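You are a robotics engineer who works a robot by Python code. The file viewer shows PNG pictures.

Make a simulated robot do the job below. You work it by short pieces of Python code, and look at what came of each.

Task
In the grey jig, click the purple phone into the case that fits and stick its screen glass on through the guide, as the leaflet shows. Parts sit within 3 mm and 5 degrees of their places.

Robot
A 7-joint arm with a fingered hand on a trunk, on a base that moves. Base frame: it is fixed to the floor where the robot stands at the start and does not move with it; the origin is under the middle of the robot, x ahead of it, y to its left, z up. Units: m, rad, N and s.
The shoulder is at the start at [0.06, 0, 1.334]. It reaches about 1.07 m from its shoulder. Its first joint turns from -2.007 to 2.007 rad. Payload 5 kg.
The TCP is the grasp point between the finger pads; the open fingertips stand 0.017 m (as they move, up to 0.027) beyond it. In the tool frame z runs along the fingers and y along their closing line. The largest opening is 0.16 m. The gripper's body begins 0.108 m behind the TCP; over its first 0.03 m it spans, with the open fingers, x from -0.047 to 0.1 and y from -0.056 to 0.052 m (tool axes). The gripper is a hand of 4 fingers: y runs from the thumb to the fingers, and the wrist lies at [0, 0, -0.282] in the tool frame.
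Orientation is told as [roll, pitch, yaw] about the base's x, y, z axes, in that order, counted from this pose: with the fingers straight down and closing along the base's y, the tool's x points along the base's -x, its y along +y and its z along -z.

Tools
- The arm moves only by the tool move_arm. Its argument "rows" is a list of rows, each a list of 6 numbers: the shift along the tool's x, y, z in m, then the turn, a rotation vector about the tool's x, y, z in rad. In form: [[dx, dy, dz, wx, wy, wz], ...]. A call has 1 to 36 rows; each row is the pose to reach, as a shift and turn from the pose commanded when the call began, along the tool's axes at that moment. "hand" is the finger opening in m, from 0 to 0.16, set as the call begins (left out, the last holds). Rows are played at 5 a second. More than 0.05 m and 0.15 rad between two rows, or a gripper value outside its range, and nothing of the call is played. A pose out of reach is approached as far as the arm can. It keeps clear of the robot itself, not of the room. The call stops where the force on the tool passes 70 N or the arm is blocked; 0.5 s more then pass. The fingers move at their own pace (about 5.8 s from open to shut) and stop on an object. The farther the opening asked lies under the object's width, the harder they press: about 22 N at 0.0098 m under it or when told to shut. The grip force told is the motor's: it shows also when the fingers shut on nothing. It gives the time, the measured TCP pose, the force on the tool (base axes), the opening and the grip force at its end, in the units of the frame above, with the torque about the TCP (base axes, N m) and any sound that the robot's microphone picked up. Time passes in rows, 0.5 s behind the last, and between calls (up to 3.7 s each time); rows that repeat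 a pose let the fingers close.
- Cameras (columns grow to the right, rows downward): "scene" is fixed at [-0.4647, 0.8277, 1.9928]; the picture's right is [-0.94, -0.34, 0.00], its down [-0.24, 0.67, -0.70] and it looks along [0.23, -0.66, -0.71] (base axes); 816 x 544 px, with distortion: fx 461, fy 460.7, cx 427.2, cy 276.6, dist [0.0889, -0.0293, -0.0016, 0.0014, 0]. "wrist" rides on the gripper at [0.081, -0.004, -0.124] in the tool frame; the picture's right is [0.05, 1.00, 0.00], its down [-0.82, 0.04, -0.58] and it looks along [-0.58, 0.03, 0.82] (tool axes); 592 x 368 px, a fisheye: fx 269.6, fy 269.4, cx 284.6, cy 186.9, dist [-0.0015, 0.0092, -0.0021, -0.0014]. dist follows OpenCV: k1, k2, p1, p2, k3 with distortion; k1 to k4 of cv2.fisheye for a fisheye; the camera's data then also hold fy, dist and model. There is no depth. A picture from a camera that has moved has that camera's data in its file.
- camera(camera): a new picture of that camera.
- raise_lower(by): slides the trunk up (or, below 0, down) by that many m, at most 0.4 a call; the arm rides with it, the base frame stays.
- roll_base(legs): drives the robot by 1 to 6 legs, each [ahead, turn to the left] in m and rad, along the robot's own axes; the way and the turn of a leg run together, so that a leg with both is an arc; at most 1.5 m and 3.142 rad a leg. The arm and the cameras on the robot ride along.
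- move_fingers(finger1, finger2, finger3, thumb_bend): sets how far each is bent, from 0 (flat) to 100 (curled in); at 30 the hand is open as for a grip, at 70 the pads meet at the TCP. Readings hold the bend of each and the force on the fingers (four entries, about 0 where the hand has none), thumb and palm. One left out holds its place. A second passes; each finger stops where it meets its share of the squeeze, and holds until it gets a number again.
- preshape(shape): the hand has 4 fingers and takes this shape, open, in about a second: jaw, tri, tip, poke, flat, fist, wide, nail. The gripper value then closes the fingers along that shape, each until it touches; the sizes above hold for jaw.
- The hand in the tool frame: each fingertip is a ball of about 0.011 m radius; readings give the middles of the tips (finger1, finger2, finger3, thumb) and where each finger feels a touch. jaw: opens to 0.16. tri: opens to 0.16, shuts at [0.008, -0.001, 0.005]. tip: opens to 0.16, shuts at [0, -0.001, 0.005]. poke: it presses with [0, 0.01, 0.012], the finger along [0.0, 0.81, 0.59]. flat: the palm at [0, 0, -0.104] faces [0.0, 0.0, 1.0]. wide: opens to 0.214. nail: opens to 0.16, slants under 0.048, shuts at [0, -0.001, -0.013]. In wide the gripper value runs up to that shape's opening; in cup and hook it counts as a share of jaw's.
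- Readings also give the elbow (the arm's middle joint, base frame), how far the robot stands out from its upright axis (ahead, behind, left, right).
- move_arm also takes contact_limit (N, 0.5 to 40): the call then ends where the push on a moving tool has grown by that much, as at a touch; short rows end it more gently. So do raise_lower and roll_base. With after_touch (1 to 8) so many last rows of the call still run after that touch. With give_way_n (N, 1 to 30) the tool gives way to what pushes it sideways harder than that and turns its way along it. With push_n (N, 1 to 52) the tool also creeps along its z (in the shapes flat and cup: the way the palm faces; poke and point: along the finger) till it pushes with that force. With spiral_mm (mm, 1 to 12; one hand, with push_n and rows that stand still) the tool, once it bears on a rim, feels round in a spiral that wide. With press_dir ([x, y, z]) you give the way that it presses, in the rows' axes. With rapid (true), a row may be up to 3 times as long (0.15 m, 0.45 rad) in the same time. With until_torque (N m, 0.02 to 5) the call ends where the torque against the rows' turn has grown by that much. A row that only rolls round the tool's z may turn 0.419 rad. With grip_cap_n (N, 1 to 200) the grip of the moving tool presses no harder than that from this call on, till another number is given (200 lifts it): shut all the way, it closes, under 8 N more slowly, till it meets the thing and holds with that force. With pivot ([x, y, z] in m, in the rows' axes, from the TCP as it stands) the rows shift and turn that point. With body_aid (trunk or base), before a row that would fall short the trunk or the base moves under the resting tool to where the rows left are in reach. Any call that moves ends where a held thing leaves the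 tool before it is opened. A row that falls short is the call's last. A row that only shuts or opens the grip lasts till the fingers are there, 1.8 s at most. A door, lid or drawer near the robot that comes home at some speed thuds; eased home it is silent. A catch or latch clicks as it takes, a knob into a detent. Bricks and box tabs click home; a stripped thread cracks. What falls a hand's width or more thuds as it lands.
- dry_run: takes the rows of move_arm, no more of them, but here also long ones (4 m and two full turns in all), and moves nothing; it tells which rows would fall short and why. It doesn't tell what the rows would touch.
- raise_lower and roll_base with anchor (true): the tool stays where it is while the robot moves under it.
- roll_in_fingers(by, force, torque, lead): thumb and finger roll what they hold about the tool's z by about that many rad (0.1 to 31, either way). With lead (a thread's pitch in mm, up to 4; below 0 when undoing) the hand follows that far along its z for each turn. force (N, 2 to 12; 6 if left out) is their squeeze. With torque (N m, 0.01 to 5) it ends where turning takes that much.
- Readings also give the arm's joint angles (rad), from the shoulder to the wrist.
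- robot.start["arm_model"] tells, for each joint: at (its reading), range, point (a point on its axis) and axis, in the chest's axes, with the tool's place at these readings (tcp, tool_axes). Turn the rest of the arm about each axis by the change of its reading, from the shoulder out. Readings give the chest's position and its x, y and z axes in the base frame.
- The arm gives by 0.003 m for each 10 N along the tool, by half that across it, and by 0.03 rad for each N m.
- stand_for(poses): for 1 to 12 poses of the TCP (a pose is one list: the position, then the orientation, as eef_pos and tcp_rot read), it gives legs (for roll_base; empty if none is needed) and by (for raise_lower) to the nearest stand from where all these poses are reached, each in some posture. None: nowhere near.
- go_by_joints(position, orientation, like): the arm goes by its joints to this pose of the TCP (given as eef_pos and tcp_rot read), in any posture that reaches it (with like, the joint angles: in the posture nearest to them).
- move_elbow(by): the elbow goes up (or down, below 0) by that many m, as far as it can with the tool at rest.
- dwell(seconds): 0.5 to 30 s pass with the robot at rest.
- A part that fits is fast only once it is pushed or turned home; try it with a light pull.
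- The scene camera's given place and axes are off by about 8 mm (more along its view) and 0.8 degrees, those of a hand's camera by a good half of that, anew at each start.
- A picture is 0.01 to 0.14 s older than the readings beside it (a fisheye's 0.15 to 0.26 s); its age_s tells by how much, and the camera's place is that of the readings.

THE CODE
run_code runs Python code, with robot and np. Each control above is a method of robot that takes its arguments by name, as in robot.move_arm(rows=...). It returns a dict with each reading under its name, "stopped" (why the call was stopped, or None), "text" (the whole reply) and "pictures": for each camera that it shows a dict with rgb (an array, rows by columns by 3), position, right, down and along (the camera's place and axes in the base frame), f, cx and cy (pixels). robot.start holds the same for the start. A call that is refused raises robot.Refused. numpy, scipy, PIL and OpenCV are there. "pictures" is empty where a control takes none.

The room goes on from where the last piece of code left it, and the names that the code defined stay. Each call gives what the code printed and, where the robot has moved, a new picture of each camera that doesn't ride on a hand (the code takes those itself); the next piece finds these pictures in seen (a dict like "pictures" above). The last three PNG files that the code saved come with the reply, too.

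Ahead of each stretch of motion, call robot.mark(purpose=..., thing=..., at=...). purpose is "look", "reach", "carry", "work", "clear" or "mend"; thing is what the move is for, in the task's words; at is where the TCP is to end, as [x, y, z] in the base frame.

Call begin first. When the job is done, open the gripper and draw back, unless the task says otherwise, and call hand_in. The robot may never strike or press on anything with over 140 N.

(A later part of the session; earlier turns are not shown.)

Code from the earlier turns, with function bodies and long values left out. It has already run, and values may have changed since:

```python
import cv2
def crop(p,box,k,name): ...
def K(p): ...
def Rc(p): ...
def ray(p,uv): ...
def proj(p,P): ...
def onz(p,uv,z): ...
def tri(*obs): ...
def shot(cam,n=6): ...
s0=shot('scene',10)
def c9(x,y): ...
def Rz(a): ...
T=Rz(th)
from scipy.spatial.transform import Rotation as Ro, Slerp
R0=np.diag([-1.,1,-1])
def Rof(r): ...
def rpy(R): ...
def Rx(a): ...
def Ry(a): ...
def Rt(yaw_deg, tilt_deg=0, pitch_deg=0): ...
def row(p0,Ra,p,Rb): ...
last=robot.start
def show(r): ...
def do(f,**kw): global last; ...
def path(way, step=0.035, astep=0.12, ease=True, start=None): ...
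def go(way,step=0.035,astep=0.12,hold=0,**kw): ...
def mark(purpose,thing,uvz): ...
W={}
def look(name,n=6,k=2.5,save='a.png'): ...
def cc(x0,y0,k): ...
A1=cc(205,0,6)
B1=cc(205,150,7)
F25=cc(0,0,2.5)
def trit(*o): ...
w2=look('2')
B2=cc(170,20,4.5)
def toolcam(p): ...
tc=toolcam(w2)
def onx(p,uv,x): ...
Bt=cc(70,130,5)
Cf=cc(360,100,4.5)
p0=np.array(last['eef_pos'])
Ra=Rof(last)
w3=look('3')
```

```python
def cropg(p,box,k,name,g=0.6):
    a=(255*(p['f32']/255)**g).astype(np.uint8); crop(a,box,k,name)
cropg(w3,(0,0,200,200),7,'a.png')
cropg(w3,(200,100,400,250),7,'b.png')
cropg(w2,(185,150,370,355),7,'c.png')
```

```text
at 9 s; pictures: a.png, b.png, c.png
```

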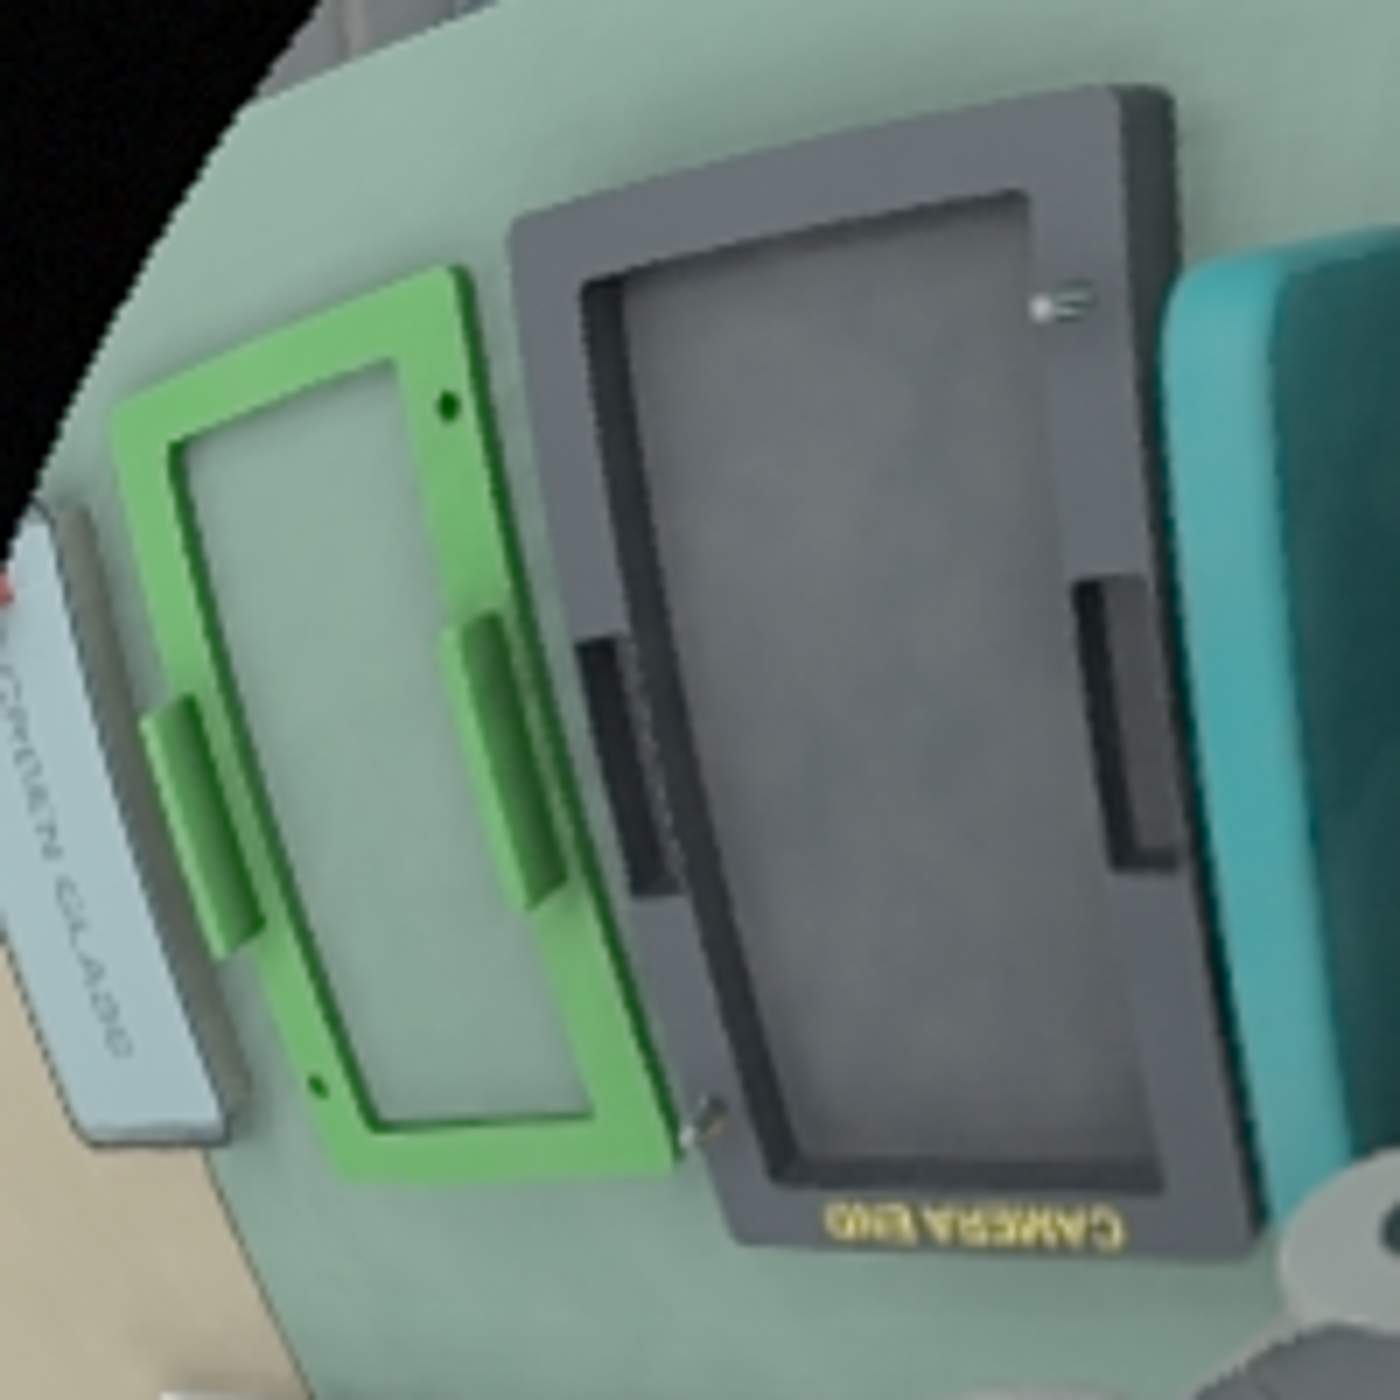

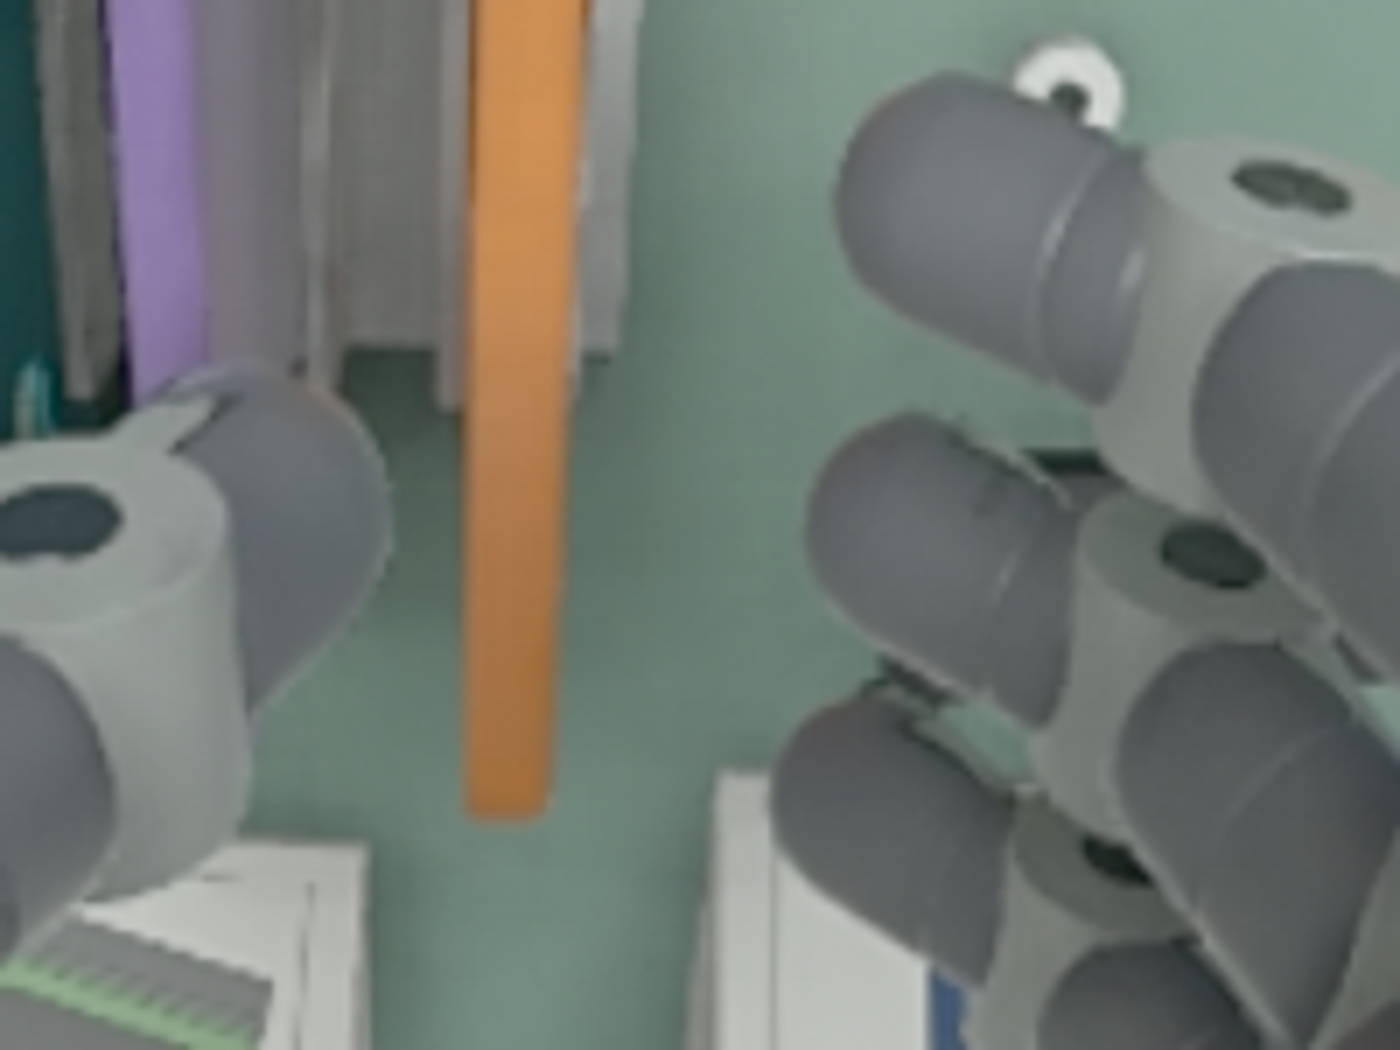

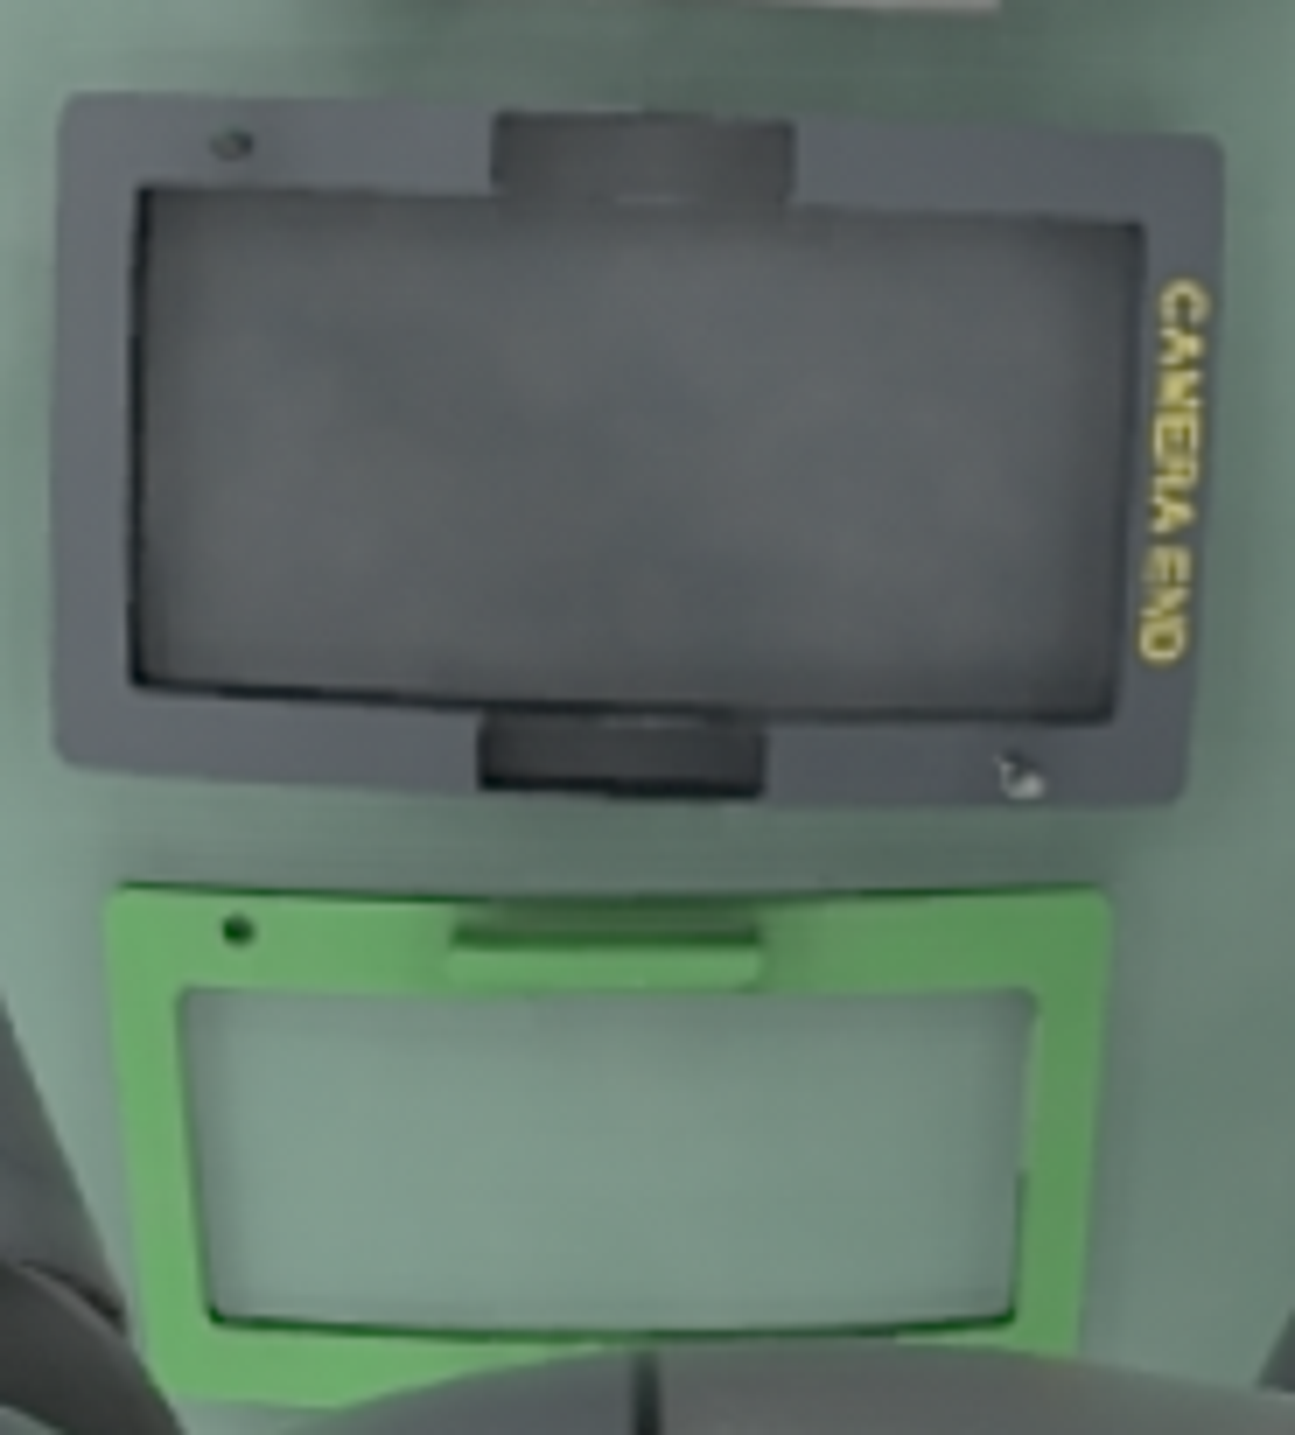

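```python
from scipy.optimize import least_squares
A3=cc(0,0,7);B3=cc(200,100,7);C2=cc(185,150,7);A0=cc(300,220,9);D3=cc(150,0,5.5)
OBS={
'pNL':{'1':A1(235,275),'2':C2(138,186),'3':A3(1029,187)},
'pFL':{'1':A1(1120,455),'2':C2(1144,223),'3':A3(1168,1195)},
'pFR':{'1':A1(1045,885),'2':C2(1115,724),'3':A3(772,1184)},
'pNR':{'1':A1(162,737),'2':C2(129,688),'3':A3(580,283)},
'nNL':{'1':A1(578,253),'2':C2(495,113)},
'nFL':{'1':A1(838,307),'2':C2(796,122)},
'nFR':{'1':A1(740,900),'2':C2(765,797),'3':A3(635,899)},
'nNR':{'1':A1(478,858),'2':C2(477,790),'3':A3(574,645)},
'ghN':{'1':B1(252,109),'2':C2(237,930),'3':A3(448,406)},
'ghF':{'1':B1(926,712),'3':A3(318,1085),'0':A0(579,601)},
'gwNL':{'1':B1(172,174),'2':C2(178,987),'3':A3(395,355)},
'gwFL':{'1':B1(1087,271),'2':C2(1038,988),'3':A3(595,1117)},
'gwFR':{'1':B1(1003,660),'2':C2(1015,1324),'3':A3(370,1135),'0':A0(620,612)},
'gwNR':{'1':B1(143,587),'2':C2(207,1323),'3':A3(165,445),'0':A0(553,313)},
'lfL':{'1':F25(1128,68),'2':F25(1022,271),'3':B3(368,845)},
'lfR':{'1':F25(928,812),'3':F25(58,497),'0':A0(210,822)},
'gear':{'2':F25(574,45),'3':D3(1180,212)},
'wgear':{'2':F25(730,52),'3':B3(1069,97)},
'lf2':{'2':F25(978,150),'3':B3(718,772)},
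}
TIPS=[('3',0,B3(965,200)),('3',1,B3(925,530)),('3',2,B3(877,800)),('3',3,B3(250,503))]
Rct0=Ro.from_matrix([Rof(W[k]['r']).T@Rc(W[k]) for k in W]).mean().as_matrix()
pct0=np.array([.081,-.004,-.1235])
def BA(tipw=.6,verbose=True):
    global Rct,pct,PT,CAM,TOOL
    vs=sorted({v for o in OBS.values() for v in o}); names=list(OBS)
    X0=[tri(*[(W[v],uv) for v,uv in OBS[n].items()])[0] for n in names]
    def unpack(x):
        pc=pct0+x[:3];Rcc=Ro.from_rotvec(x[3:6]).as_matrix()@Rct0; cams={};tools={}
        for i,v in enumerate(vs):
            d=x[6+6*i:12+6*i]; r=W[v]['r']
            R=Ro.from_rotvec(d[3:]).as_matrix()@Rof(r); p=np.array(r['eef_pos'])+d[:3]
            cams[v]=mkcam(W[v],p+R@pc,R@Rcc); tools[v]=(p,R)
        return pc,Rcc,cams,tools,x[6+6*len(vs):].reshape(-1,3)
    def f(x):
        pc,Rcc,cams,tools,X=unpack(x); res=[x[:3]/.005,x[3:6]/.008]
        for i,v in enumerate(vs):
            d=x[6+6*i:12+6*i]; res+=[d[:3]/.0009,d[3:]/.002]
            p,R=tools[v]; res+=[(p+R@pct0-W[v]['position'])/.0007, Ro.from_matrix(R@Rct0@Rc(W[v]).T).as_rotvec()/.002]
        for n,Xn in zip(names,X):
            for v,uv in OBS[n].items(): res.append((proj(cams[v],Xn)[0]-uv)/.35)
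        for v,i,uv in TIPS: res.append((proj(mkcam(W[v],pc,Rcc),W[v]['r']['fingertips'][i])[0]-uv)*tipw)
        zz=np.array([X[names.index(n)][2] for n in names if n[0] in 'pn']); res.append((zz-zz.mean())/.0002)
        zz=np.array([X[names.index(n)][2] for n in names if n[:2] in ('gh','gw')]); res.append((zz-zz.mean())/.0003)
        return np.concatenate(res)
    sol=least_squares(f,np.r_[np.zeros(6+6*len(vs)),np.ravel(X0)],loss='soft_l1',x_scale=.001)
    pct,Rct,CAM,TOOL,X=unpack(sol.x); PT={n:X[i]@T for i,n in enumerate(names)}
    sd=np.sqrt(np.diag(np.linalg.inv(sol.jac.T@sol.jac)))
    print('mount',sol.x[:6],'sd',sd[:6],'cost',sol.cost)
    for i,v in enumerate(vs): print(v,sol.x[6+6*i:12+6*i],TOOL[v][0]+TOOL[v][1]@pct0-W[v]['position'])
    if verbose:
        for n in names: print(n,PT[n],[np.round(proj(CAM[v],T@PT[n])[0]-uv,1).tolist() for v,uv in OBS[n].items()])
        for v,i,uv in TIPS: print(proj(mkcam(W[v],pct,Rct),W[v]['r']['fingertips'][i])[0]-uv)
def mkcam(p,pos,R):
    q=dict(p);q['position']=pos;q['right'],q['down'],q['along']=R.T;return q
BA(0.0,False);BA()
```

```text
mount [ 0.0073 -0.0024 -0.0174  0.0009 -0.0047  0.0051] sd [0.0018 0.0018 0.0053 0.0023 0.0026 0.0031] cost 29.037640813717086
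0 [ 0.001   0.0001 -0.0008  0.0005 -0.0007 -0.0016] [-0.0003 -0.0002  0.001 ]
1 [-0.0005  0.0011 -0.0004  0.0015  0.0018  0.0014] [-0.0013 -0.0001 -0.0002]
2 [ 0.0013 -0.0005 -0.0009 -0.0027 -0.0015  0.0007] [0.0005 0.     0.0004]
3 [-0.     -0.0001 -0.0006  0.0001  0.0008 -0.0008] [-0.     0.     0.001]
mount [ 0.0052 -0.0004 -0.0067  0.0011 -0.0049  0.0026] sd [0.0011 0.0007 0.002  0.0022 0.0026 0.0029] cost 32.667056503630924
0 [ 0.001   0.0001 -0.0007  0.0006 -0.0008 -0.0015] [-0.0003 -0.0002  0.0011]
1 [-0.0006  0.0016 -0.0002  0.0022  0.0019  0.0015] [-0.0014  0.0003 -0.    ]
2 [ 0.0018 -0.0016 -0.0013 -0.0059 -0.0018  0.0008] [ 0.001  -0.0007 -0.    ]
3 [-0.0001  0.0001 -0.0004  0.0002  0.0008 -0.0009] [-0.0002  0.0003  0.0011]
pNL [ 0.6205 -0.1932  0.821 ] [[-0.2, -0.2], [-0.1, -0.2], [-0.3, 0.5]]
pFL [ 0.771  -0.1903  0.8211] [[0.1, -0.0], [0.2, -0.1], [-0.1, -0.4]]
pFR [ 0.7723 -0.2672  0.8211] [[-0.2, 0.1], [0.1, 0.0], [0.2, 0.1]]
pNR [ 0.6219 -0.2695  0.8211] [[-0.3, -0.1], [0.3, 0.0], [-0.1, 0.1]]
nNL [ 0.6736 -0.18    0.8211] [[-0.1, -0.0], [0.1, 0.0]]
nFL [ 0.7173 -0.1788  0.8211] [[0.2, -0.1], [-0.2, 0.1]]
nFR [ 0.7192 -0.2801  0.8211] [[-0.2, 0.0], [0.2, 0.0], [0.1, 0.0]]
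nNR [ 0.6757 -0.2811  0.8212] [[0.1, 0.3], [0.1, -0.1], [0.1, -0.6]]
ghN [ 0.6363 -0.3127  0.808 ] [[0.1, 0.2], [0.1, -0.1], [0.0, -0.2]]
ghF [ 0.7606 -0.3964  0.808 ] [[0.0, -0.1], [-0.0, -0.0], [-0.2, 0.1]]
gwNL [ 0.6258 -0.3242  0.8079] [[0.2, 0.0], [-0.2, -0.2], [-0.2, 0.0]]
gwFL [ 0.7676 -0.3167  0.808 ] [[-0.1, 0.2], [-0.0, -0.1], [0.2, 0.1]]
gwFR [ 0.7716 -0.3849  0.808 ] [[0.1, -0.3], [0.2, 0.3], [-0.1, -0.4], [-0.0, 0.1]]
gwNR [ 0.629  -0.3922  0.8079] [[0.3, -0.1], [-0.1, 0.3], [-0.3, -0.2], [0.2, -0.1]]
lfL [ 0.8499 -0.0969  0.8061] [[0.1, -0.3], [0.0, 0.5], [0.1, -0.1]]
lfR [ 0.8486 -0.5161  0.8081] [[-0.1, -0.1], [0.1, 0.1], [-0.1, 0.2]]
gear [ 0.627  -0.001   0.8145] [[-0.1, 0.1], [0.0, 0.1]]
wgear [0.7019 0.0007 0.8096] [[-0.3, 0.2], [0.1, 0.3]]
lf2 [ 0.8269 -0.0363  0.8088] [[-0.1, 0.1], [0.1, 0.1]]
[-0.3146  0.3022]
[-0.6424 -1.2488]
[-0.0698 -2.4604]
[-0.5154  0.0127]
at 9 s; pictures: none, as the robot has not moved
```

```python
s3=shot('scene',10)
cropg(s0,(130,225,250,305),11,'a.png',.8)
cropg(s0,(100,275,220,365),11,'b.png',.8)
cropg(s3,(95,235,205,335),11,'c.png',.8)
```

```text
at 9 s; pictures: a.png, b.png, c.png
```

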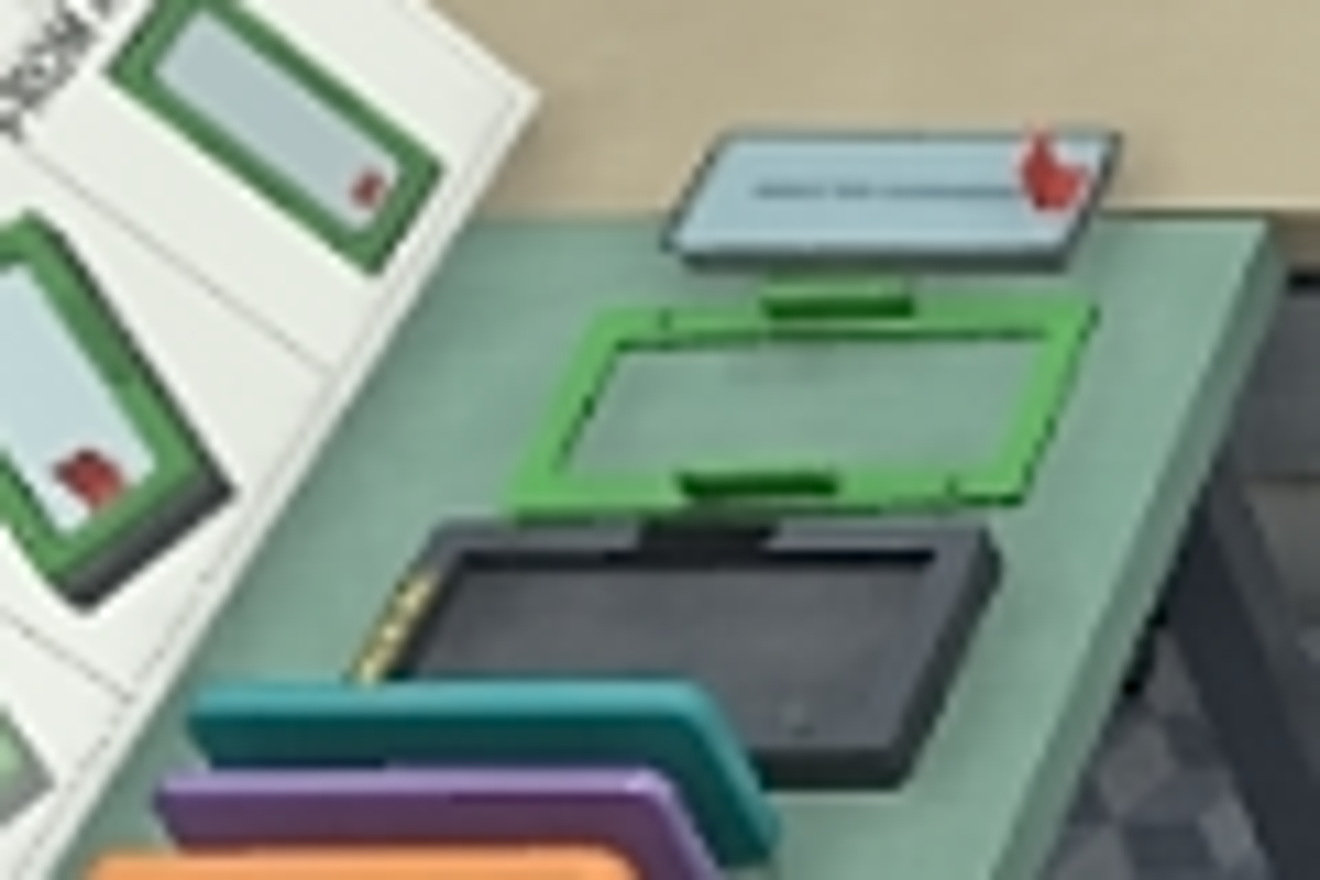

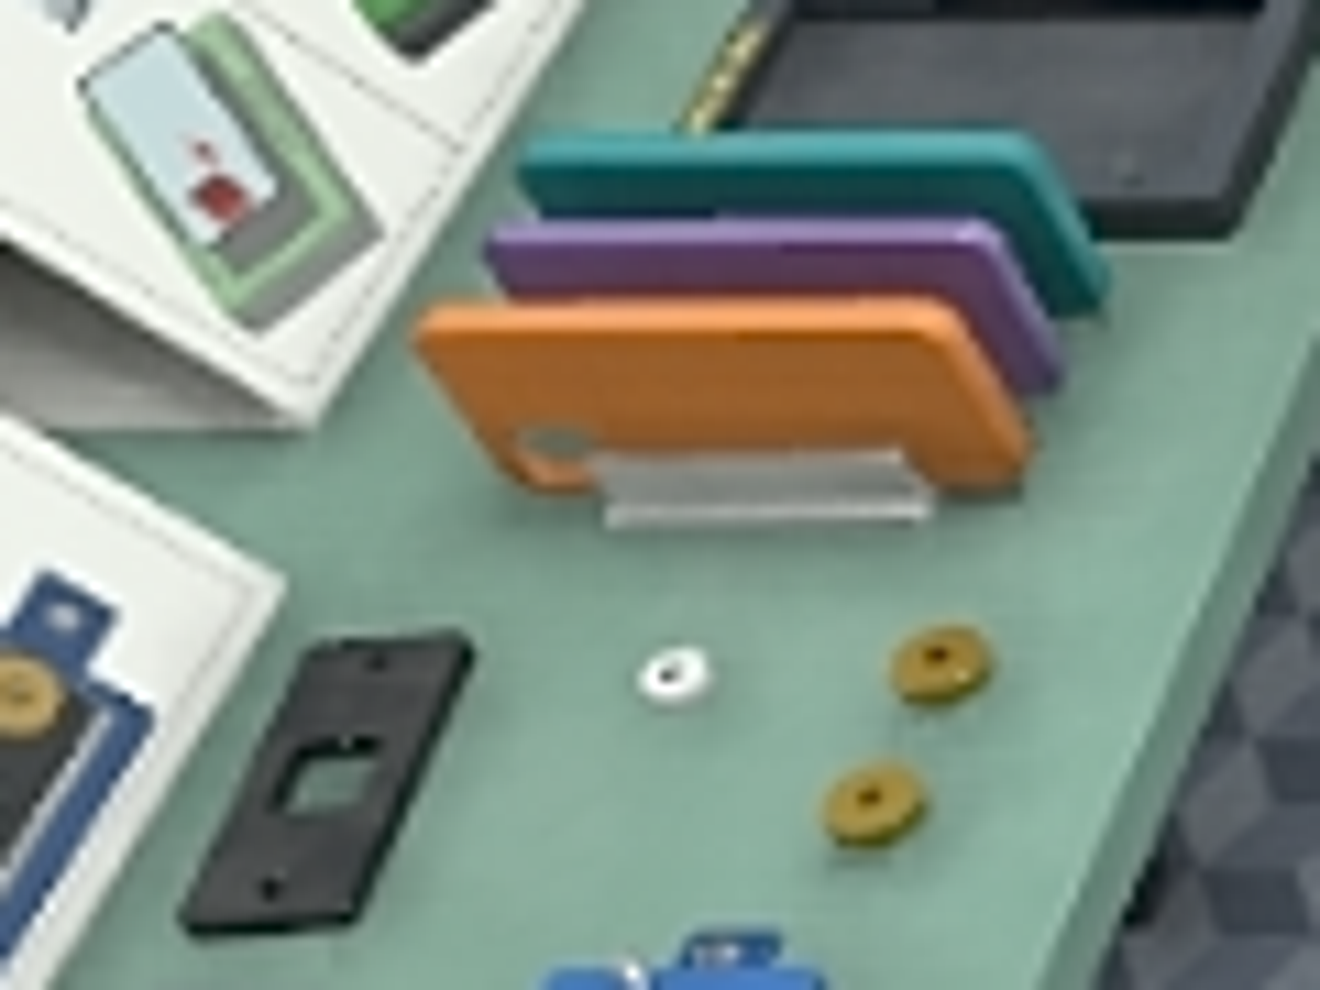

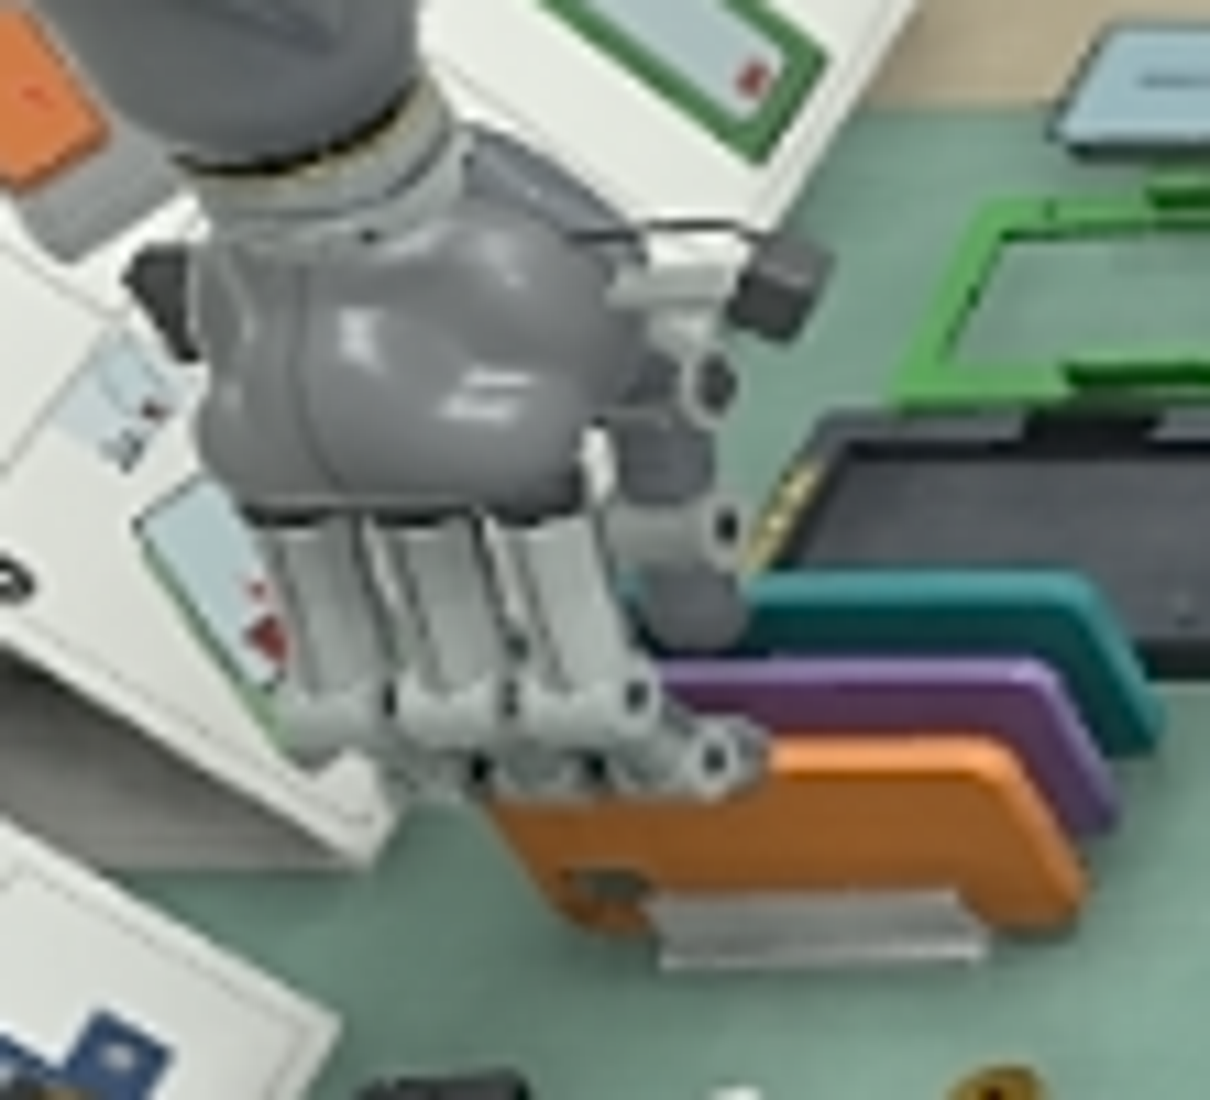

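```python
SA=cc(130,225,11);SB=cc(100,275,11);SC=cc(95,235,11);S2=cc(115,180,8)
SOBS={'lfR':SA(543,95),'lfL':SB(314,428),'lf2':SB(289,579),'gear':SB(937,655),'wgear':SB(671,673),'ghN':SA(951,488),'ghF':SA(665,320),'pNR':SA(937,550),'pFR':SA(455,552),'gwFR':SA(617,341),'gwNR':SA(1052,329)}
# hand points: view, wrist uv, scene uv, x prior
HP=[('2',Bt(292,215),S2(637,640),.012),('2',Bt(265,445),S2(584,547),.014),('2',Cf(438,185),S2(153,645),.042),('2',Cf(533,366),S2(180,550),.042),
    ('3',D3(316,960),SC(727,526),.012),('3',F25(346,535),SC(713,384),.014),('3',B3(1292,187),SC(713,760),.042),('3',F25(1117,425),SC(637,694),.042)]
def BA(tipw=.4,verbose=True):
    global Rct,pct,PT,CAM,TOOL,SCN
    vs=sorted({v for o in OBS.values() for v in o}); names=list(OBS)
    X0=[tri(*[(W[v],uv) for v,uv in OBS[n].items()])[0] for n in names]
    o=12+len(HP)
    def unpack(x):
        pc=pct0+x[:3];Rcc=Ro.from_rotvec(x[3:6]).as_matrix()@Rct0; cams={};tools={}
        sc=mkcam(s0,s0['position']+x[6:9],Ro.from_rotvec(x[9:12]).as_matrix()@Rc(s0))
        for i,v in enumerate(vs):
            d=x[o+6*i:o+6+6*i]; r=W[v]['r']
            R=Ro.from_rotvec(d[3:]).as_matrix()@Rof(r); p=np.array(r['eef_pos'])+d[:3]
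            cams[v]=mkcam(W[v],p+R@pc,R@Rcc); tools[v]=(p,R)
        return pc,Rcc,cams,tools,sc,x[o+6*len(vs):].reshape(-1,3)
    def hp(x,pc,Rcc,tools,sc):
        out=[]
        for j,(v,uw,us,xp) in enumerate(HP):
            q=onx(mkcam(W[v],pc,Rcc),[uw],xp+x[12+j%4])[0]; out.append((q,proj(sc,tools[v][0]+tools[v][1]@q)[0]-us))
        return out
    def f(x):
        pc,Rcc,cams,tools,sc,X=unpack(x); res=[x[:3]/.005,x[3:6]/.008,x[6:9]/.01,x[9:12]/.014,x[12:o]/.0015]
        for i,v in enumerate(vs):
            d=x[o+6*i:o+6+6*i]; res+=[d[:3]/.0009,d[3:]/.003]
            p,R=tools[v]; res+=[(p+R@pct0-W[v]['position'])/.0009, Ro.from_matrix(R@Rct0@Rc(W[v]).T).as_rotvec()/.003]
        for n,Xn in zip(names,X):
            for v,uv in OBS[n].items(): res.append((proj(cams[v],Xn)[0]-uv)/.3)
            if n in SOBS: res.append((proj(sc,Xn)[0]-SOBS[n])/.3)
        for v,i,uv in TIPS: res.append((proj(mkcam(W[v],pc,Rcc),W[v]['r']['fingertips'][i])[0]-uv)*tipw)
        res+=[e/.25 for q,e in hp(x,pc,Rcc,tools,sc)]
        zz=np.array([X[names.index(n)][2] for n in names if n[0] in 'pn']); res.append((zz-zz.mean())/.0002)
        zz=np.array([X[names.index(n)][2] for n in names if n[:2] in ('gh','gw')]); res.append((zz-zz.mean())/.0003)
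        return np.concatenate(res)
    sol=least_squares(f,np.r_[np.zeros(o+6*len(vs)),np.ravel(X0)],loss='soft_l1',f_scale=2,x_scale=.001)
    pct,Rct,CAM,TOOL,SCN,X=unpack(sol.x); PT={n:X[i]@T for i,n in enumerate(names)}
    sd=np.sqrt(np.diag(np.linalg.inv(sol.jac.T@sol.jac)))
    print('mount',sol.x[:6],'sd',sd[:6],'scene',sol.x[6:12],'cost',sol.cost,'sd pt',sd[o+6*len(vs):][:3])
    for i,v in enumerate(vs): print(v,sol.x[o+6*i:o+6+6*i],TOOL[v][0]+TOOL[v][1]@pct0-W[v]['position'])
    if verbose:
        for n in names: print(n,PT[n],[np.round(proj(CAM[v],T@PT[n])[0]-uv,1).tolist() for v,uv in OBS[n].items()],np.round(proj(SCN,T@PT[n])[0]-SOBS[n],1) if n in SOBS else '')
        for v,i,uv in TIPS: print(proj(mkcam(W[v],pct,Rct),W[v]['r']['fingertips'][i])[0]-uv)
        for q,e in hp(sol.x,pct,Rct,TOOL,SCN): print(q,e)
BA()
def line3(*views):
    # each view: (cam,[uv,...]) of one edge running along u -> v,z at u=.7, yaw
    def f(x):
        res=[]
        a=T@[.7,x[0],x[1]]; d=T@[np.cos(x[2]),np.sin(x[2]),0]
        for c,uvs in views:
            n=np.cross(a-c['position'],d);n/=np.linalg.norm(n); res+=list(ray(c,uvs)@n*c['f'])
        return res
    s=least_squares(f,[-.1,.88,0]); print(s.x[:2],np.degrees(s.x[2]).round(2),np.round(s.fun,1)); return s.x
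print('orange rim edge');line3((CAM['2'],[B2(300,122),B2(550,126),B2(800,151)]),(CAM['3'],[D3(656,300),D3(648,600),D3(642,1000)]))
print('orange back edge');line3((CAM['2'],[B2(300,79),B2(550,85),B2(800,111)]),(CAM['3'],[D3(749,300),D3(733,600),D3(716,1000)]))
print('phone front');line3((CAM['2'],[B2(300,302),B2(550,306),B2(800,327)]),(CAM['3'],[D3(351,300),D3(362,600),D3(378,830)]))
print('teal rim');line3((CAM['2'],[B2(300,454),B2(550,463),B2(800,480)]),(CAM['3'],[D3(92,300),D3(119,600),D3(158,860)]))
```

```text
mount [ 0.0049 -0.     -0.0058  0.0016 -0.0051  0.0029] sd [0.0007 0.0007 0.0016 0.0021 0.0021 0.0025] scene [-0.002  -0.0035  0.003  -0.0148 -0.0124  0.0068] cost 44.59366142470122 sd pt [0.0007 0.0008 0.0018]
0 [ 0.0006  0.0001 -0.0009  0.0005 -0.0007 -0.0016] [-0.0007 -0.0002  0.001 ]
1 [-0.0007  0.0016  0.      0.0037  0.0034  0.0019] [-0.0012  0.      0.0003]
2 [ 0.0018 -0.0012 -0.0012 -0.0076 -0.0018  0.0008] [ 0.0009 -0.      0.0001]
3 [-0.0002 -0.0001 -0.0005  0.0013  0.0014 -0.001 ] [-0.0001 -0.      0.0011]
pNL [ 0.6205 -0.1929  0.82  ] [[-0.1, -0.1], [-0.2, -0.1], [-0.2, 0.4]] 
pFL [ 0.7713 -0.19    0.8201] [[0.1, -0.0], [0.2, 0.0], [-0.0, -0.3]] 
pFR [ 0.7726 -0.267   0.8201] [[-0.2, 0.1], [0.0, 0.0], [0.3, 0.2]] [ 0.5 -0. ]
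pNR [ 0.622  -0.2693  0.82  ] [[-0.2, -0.2], [0.3, 0.0], [-0.1, 0.0]] [-0.1 -0.1]
nNL [ 0.6738 -0.1796  0.82  ] [[-0.0, -0.0], [0.1, 0.0]] 
nFL [ 0.7176 -0.1784  0.82  ] [[0.2, -0.1], [-0.2, 0.1]] 
nFR [ 0.7194 -0.2799  0.8201] [[-0.2, -0.0], [0.1, 0.1], [0.2, 0.1]] 
nNR [ 0.6759 -0.2809  0.8201] [[0.2, 0.2], [0.1, -0.1], [0.1, -0.5]] 
ghN [ 0.6363 -0.3126  0.8068] [[0.0, 0.2], [0.1, -0.2], [0.0, -0.2]] [-0.1 -0.1]
ghF [ 0.7608 -0.3964  0.8067] [[-0.0, -0.1], [0.0, -0.0], [-0.2, 0.1]] [-0.1 -0.1]
gwNL [ 0.6259 -0.3242  0.8066] [[0.2, 0.1], [-0.1, -0.2], [-0.2, -0.0]] 
gwFL [ 0.768  -0.3167  0.8068] [[-0.1, 0.2], [-0.1, -0.1], [0.3, 0.2]] 
gwFR [ 0.772  -0.3849  0.8067] [[0.1, -0.2], [0.1, 0.2], [-0.0, -0.3], [0.0, 0.1]] [ 0.1 -0. ]
gwNR [ 0.629  -0.3923  0.8066] [[0.3, -0.1], [-0.1, 0.2], [-0.3, -0.2], [0.1, -0.2]] [-0.3  0. ]
lfL [ 0.8499 -0.0966  0.8055] [[0.0, -0.3], [0.1, 0.4], [0.1, -0.1]] [-0.1 -0. ]
lfR [ 0.8487 -0.5161  0.8068] [[-0.3, 0.0], [0.1, 0.1], [-0.0, 0.1]] [-0.3  0.2]
gear [ 0.6272 -0.0009  0.8143] [[-0.2, -0.0], [-0.1, 0.1]] [-0.2  0.2]
wgear [0.7022 0.0009 0.8091] [[-0.3, 0.1], [0.1, 0.3]] [0.2 0.1]
lf2 [ 0.8271 -0.0361  0.8078] [[-0.0, 0.1], [0.1, 0.1]] [ 0.1 -0. ]
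[-0.5348  0.3139]
[-0.861  -0.9817]
[-0.2915 -2.0345]
[-1.2625  0.2822]
[ 0.013  -0.0856 -0.02  ] [ 0.218  -0.2919]
[ 0.0147 -0.0685 -0.0573] [0.0337 0.0202]
[ 0.0412  0.0861 -0.02  ] [0.2156 0.0956]
[ 0.0425  0.0712 -0.0595] [ 0.0606 -0.3255]
[ 0.013  -0.0396 -0.0191] [-0.0904  0.0662]
[ 0.0147 -0.0623 -0.0534] [0.1178 0.0916]
[ 0.0412  0.0459 -0.0133] [-0.0761 -0.0268]
[ 0.0425  0.0589 -0.0531] [-0.3112  0.1042]
orange rim edge
[-0.0783  0.8818] 1.05 [ 0.1 -0.3  0.2 -0.   0.  -0. ]
orange back edge
[-0.0679  0.8805] 0.92 [-0.1 -0.2  0.3  0.   0.2 -0.2]
phone front
[-0.115   0.8775] 0.99 [ 0.4 -0.3 -0.1 -0.3  0.1  0.2]
teal rim
[-0.1464  0.8822] 0.79 [ 0.1  0.  -0.1 -0.2  0.2  0. ]
at 9 s; pictures: none, as the robot has not moved
```

```python
print((onz(CAM['2'],[B2(187,115),B2(919,160)],.872)@T),(onz(CAM['2'],[B2(181,285),B2(912,325)],.869)@T),(onz(CAM['2'],[B2(152,435),B2(930,472)],.872)@T))
print(onz(CAM['3'],[D3(700,168)],.82)@T, TOOL['3'][0]@T)
EST=[TOOL['3'][0].copy(),TOOL['3'][1].copy()]   # best estimate of the true tool pose
def go(way,step=0.035,astep=0.12,hold=0,**kw):
    global EST
    rows=path(way,step,astep,start=EST); rows+= [rows[-1]]*hold
    r=do(robot.move_arm,rows=[[float(x) for x in r] for r in rows],**kw)
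    if r['stopped'] is None and 'push_n' not in kw and 'give_way_n' not in kw: EST=[T@np.array(way[-1][0],float),way[-1][1]]
    else: EST=[np.array(r['eef_pos']),Rof(r)]
    return r
mark('reach','the orange case',[.700,-.072,.8815])
go([([.700,-.072,.902],Rt(1,3))],step=.008,hand=0.018)
w4=look('4')
```

```text
[[ 0.6281 -0.0721  0.872 ]
 [ 0.7799 -0.0698  0.872 ]] [[ 0.6312 -0.1097  0.869 ]
 [ 0.7783 -0.1071  0.869 ]] [[ 0.6297 -0.1417  0.872 ]
 [ 0.781  -0.1387  0.872 ]]
[[ 0.6283 -0.0766  0.82  ]] [ 0.705  -0.0655  0.9252]
t 10.8 uvz [ 0.6985 -0.0714  0.9021] yaw,pitch,tilt [ 0.9 -0.2  2.6] F [ 0.   0.3 -0.3] M [0. 0. 0.] gap 0.0179 gf 0.0 ff [0.0, 0.0, 0.0, 0.0, 0.1, 0.0] stop None
    ["joints allow a turn about the tool's z of: [5.76, -1.396]"]
cam in tool [ 0.0794 -0.0046 -0.1213]
at 11 s; pictures: scene, a.png
```

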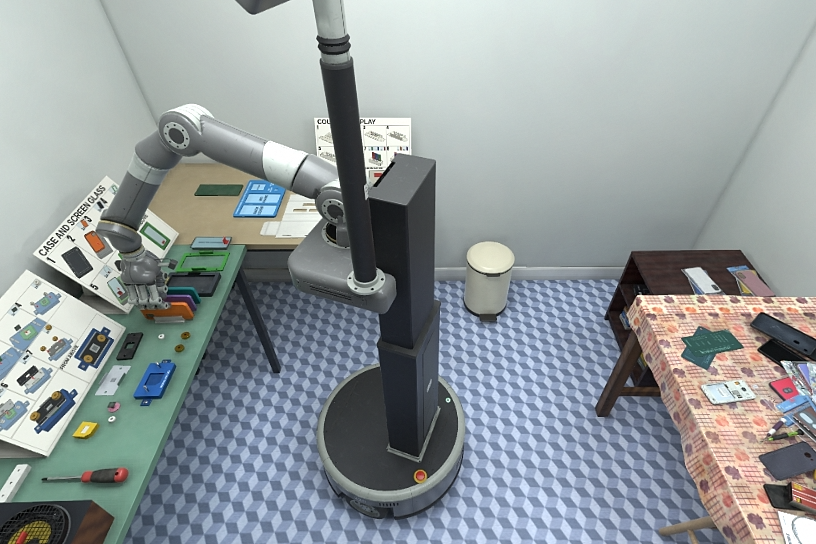

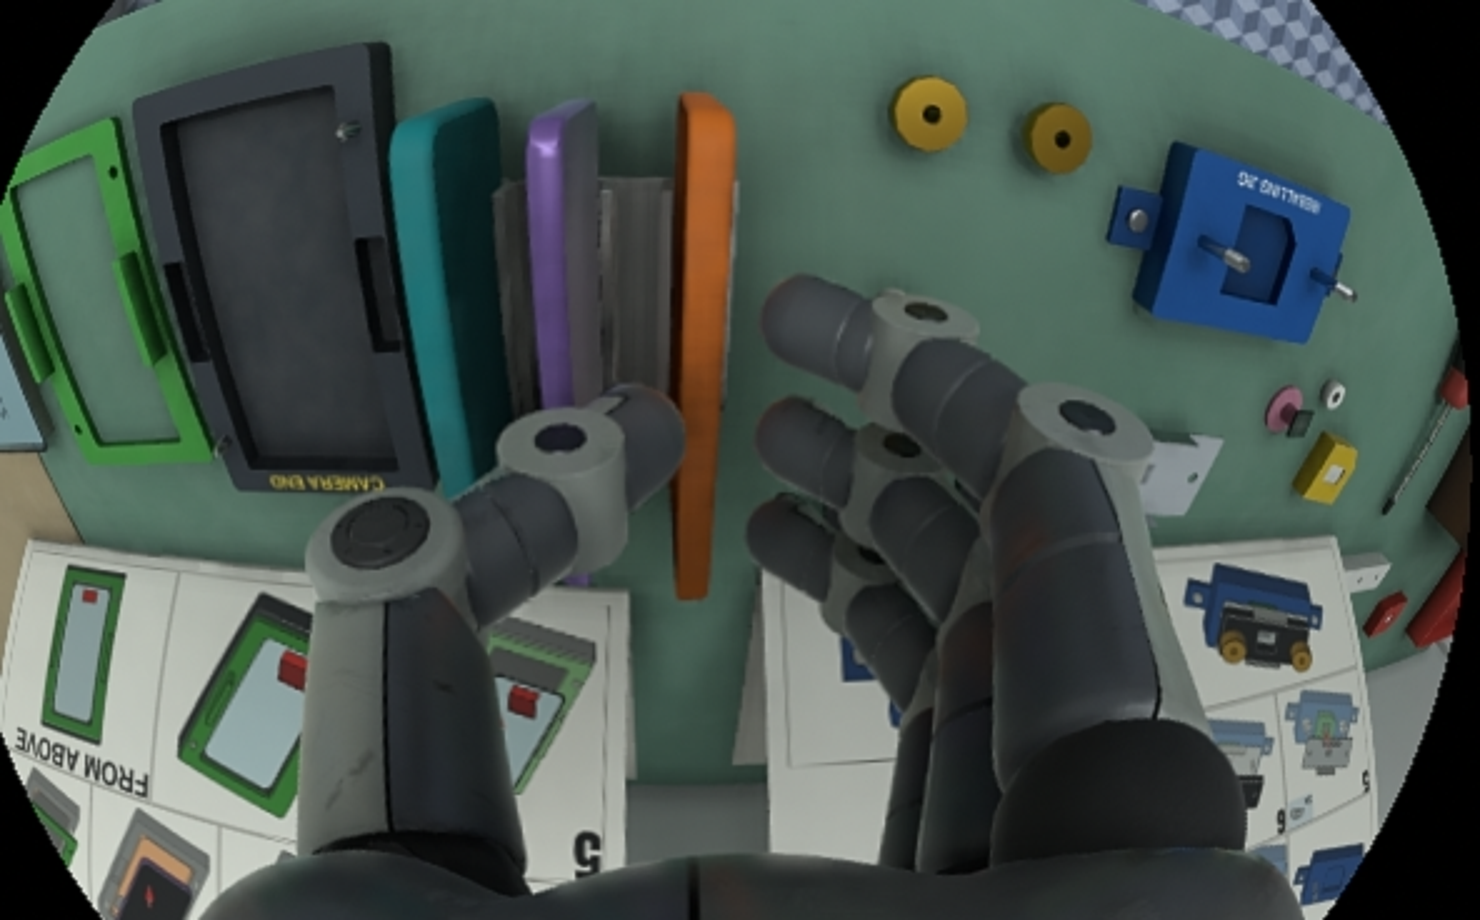

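```python
def ortho(c,u0,v0,z,nu,nv,res):
    # image: columns along +u, rows along -v
    uu,vv=np.meshgrid(u0+(np.arange(nu)-(nu-1)/2)*res,v0-(np.arange(nv)-(nv-1)/2)*res)
    P=np.stack([uu,vv,np.full_like(uu,z)],-1).reshape(-1,3)@T.T
    m=proj(c,P).reshape(nv,nu,2).astype(np.float32)
    return cv2.remap(c['f32'],m[...,0],m[...,1],cv2.INTER_CUBIC)
def camat(p,pose): return mkcam(p,pose[0]+pose[1]@pct,pose[1]@Rct)
def match(c,n,half=.006,srch=.005,res=.00025):
    X=PT[n]; best=None
    d=(c['position']-T@X);d/=np.linalg.norm(d)
    vs=sorted([v for v in OBS[n] if v in '123'],key=lambda v:-(CAM[v]['position']-T@X)@d/np.linalg.norm(CAM[v]['position']-T@X))
    v=vs[0]; Xr=onz(CAM[v],[OBS[n][v]],X[2])[0]@T
    a=int(2*half/res)+1;b=int(2*(half+srch)/res)+1
    t=ortho(CAM[v],Xr[0],Xr[1],X[2],a,a,res); im=ortho(c,X[0],X[1],X[2],b,b,res)
    sc=cv2.matchTemplate(np.sqrt(im.clip(0)),np.sqrt(t.clip(0)),cv2.TM_CCOEFF_NORMED)
    j,i=np.unravel_index(sc.argmax(),sc.shape); o=(b-a)/2
    return proj(c,T@(X+[(i-o)*res,-(j-o)*res,0]))[0],sc.max()
def locate(name,thr=.88,setest=True,add=False,skip=()):
    global EST
    p=W[name];r=p['r']
    R=Ro.from_matrix([Rof(r),Rc(p)@Rct0.T]).mean().as_matrix(); p0=(np.array(r['eef_pos'])+p['position']-R@(pct0+[0,0,.0007]))/2
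    c=camat(p,(p0,R)); ob={}
    for n in PT:
        if n in skip: continue
        uv=proj(c,T@PT[n])[0]
        if not(6<uv[0]<586 and 6<uv[1]<362): continue
        uv,s_=match(c,n)
        if s_>thr: ob[n]=uv
    def pose(x): return (p0+x[:3],Ro.from_rotvec(x[3:]).as_matrix()@R)
    def f(x):
        c=camat(p,pose(x)); return np.concatenate([x[:3]/.001,x[3:]/.004]+[(proj(c,T@PT[n])[0]-uv)/.4 for n,uv in ob.items()])
    s_=least_squares(f,np.zeros(6),loss='cauchy',f_scale=2,x_scale=.001)
    s_=least_squares(f,least_squares(f,np.zeros(6),loss='soft_l1',x_scale=.001).x,loss='cauchy',f_scale=2,x_scale=.001)
    e=np.linalg.norm(s_.fun[6:].reshape(-1,2),axis=1)*.4
    TOOL[name]=pose(s_.x);CAM[name]=camat(p,TOOL[name])
    print('located',TOOL[name][0]@T,Ro.from_matrix(T.T@TOOL[name][1]@R0).as_euler('zyx',degrees=True).round(2),'vs reading',s_.x[:3]@T,dict(zip(ob,e.round(1).tolist())))
    if setest: EST=[TOOL[name][0].copy(),TOOL[name][1].copy()]
    if add:
        for (n,uv),e_ in zip(ob.items(),e):
            if e_<1.2: OBS[n][name]=tuple(uv)
    return CAM[name]
c4=locate('4',add=True)
print((np.array(last['fingertips'])@EST[1].T+EST[0])@T)
print(onz(c4,[F25(694,200),F25(735,200),F25(679,580),F25(709,580)],.8815)@T)
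```

```text
located [ 0.7004 -0.0711  0.902 ] [ 0.93 -0.1   2.74] vs reading [0.0012 0.0005 0.0006] {'pNL': 0.3, 'pFL': 0.1, 'pFR': 0.1, 'pNR': 0.1, 'nFR': 0.2, 'nNR': 0.7, 'ghN': 0.3, 'ghF': 0.2, 'gwNL': 0.2, 'gwFL': 0.5, 'gwFR': 0.2, 'lfL': 0.1, 'lfR': 0.2, 'gear': 0.3, 'lf2': 3.9}
[[ 0.6697 -0.0533  0.8958]
 [ 0.6997 -0.0504  0.8962]
 [ 0.7296 -0.05    0.8972]
 [ 0.7003 -0.0893  0.8982]]
[[ 0.6487 -0.0777  0.8815]
 [ 0.6482 -0.0686  0.8815]
 [ 0.7653 -0.0765  0.8815]
 [ 0.7651 -0.067   0.8815]]
at 11 s; pictures: none, as the robot has not moved
```

```python
mark('reach','the orange case',[.704,-.0733,.8812])
r=go([([.703,-.0736,.894],Rt(1,3)),([.704,-.0733,.8812],Rt(1,3))],step=.006,contact_limit=4)
if r['stopped'] is None:
    r=do(robot.move_arm,rows=[[0]*6]*4,hand=0.0,grip_cap_n=7)
    print(r['fingertips'])
look('5');c5=locate('5')
print((np.array(last['fingertips'])@EST[1].T+EST[0])@T)
```

```text
t 12.1 uvz [ 0.7032 -0.0735  0.8808] yaw,pitch,tilt [ 1.  -0.2  3.2] F [-0.6  0.7  0.7] M [-0.03 -0.02  0.03] gap 0.0179 gf 0.1 ff [0.1, 0.1, 0.0, 0.0, 0.7, 0.0] stop None
    ['touch: [-, -, -, [-0.0004, -0.0367, 0.0031]]', "joints allow a turn about the tool's z of: [5.76, -1.396]"]
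t 13.9 uvz [ 0.703  -0.0732  0.8805] yaw,pitch,tilt [ 1.  -0.2  3.3] F [-0.8  0.8  0.5] M [ 0.08  0.   -0.02] gap 0.0053 gf 7.2 ff [2.5, 2.6, 2.4, 0.0, 7.1, 0.1] stop None
    ['mean force: [-0.23, 0.57, 0.06]', 'touch: [[0.03, 0.0028, 0.0056], [0.0007, 0.0027, 0.0061], [-0.0302, 0.0028, 0.006], [0.0, -0.0067, 0.0006]]', "joints allow a turn about the tool's z of: [5.76, -1.396]"]
[[0.0303, 0.0115, 0.006], [0.0001, 0.0118, 0.0057], [-0.0301, 0.0118, 0.0053], [-0.0004, -0.0163, 0.004]]
cam in tool [ 0.0809 -0.0036 -0.1231]
located [ 0.7042 -0.0727  0.881 ] [0.94 0.09 3.24] vs reading [0.0013 0.0004 0.0003] {'pNL': 0.6, 'pFR': 0.4, 'pNR': 0.1, 'nNR': 0.8, 'ghN': 0.3, 'ghF': 0.4, 'gwNL': 0.2, 'gwFL': 0.5, 'gwFR': 0.3, 'lfL': 0.1, 'gear': 0.3, 'lf2': 0.8}
[[ 0.6738 -0.0613  0.8756]
 [ 0.7039 -0.0606  0.8759]
 [ 0.7341 -0.0601  0.8763]
 [ 0.7049 -0.0887  0.876 ]]
at 14 s; pictures: scene, a.png
```

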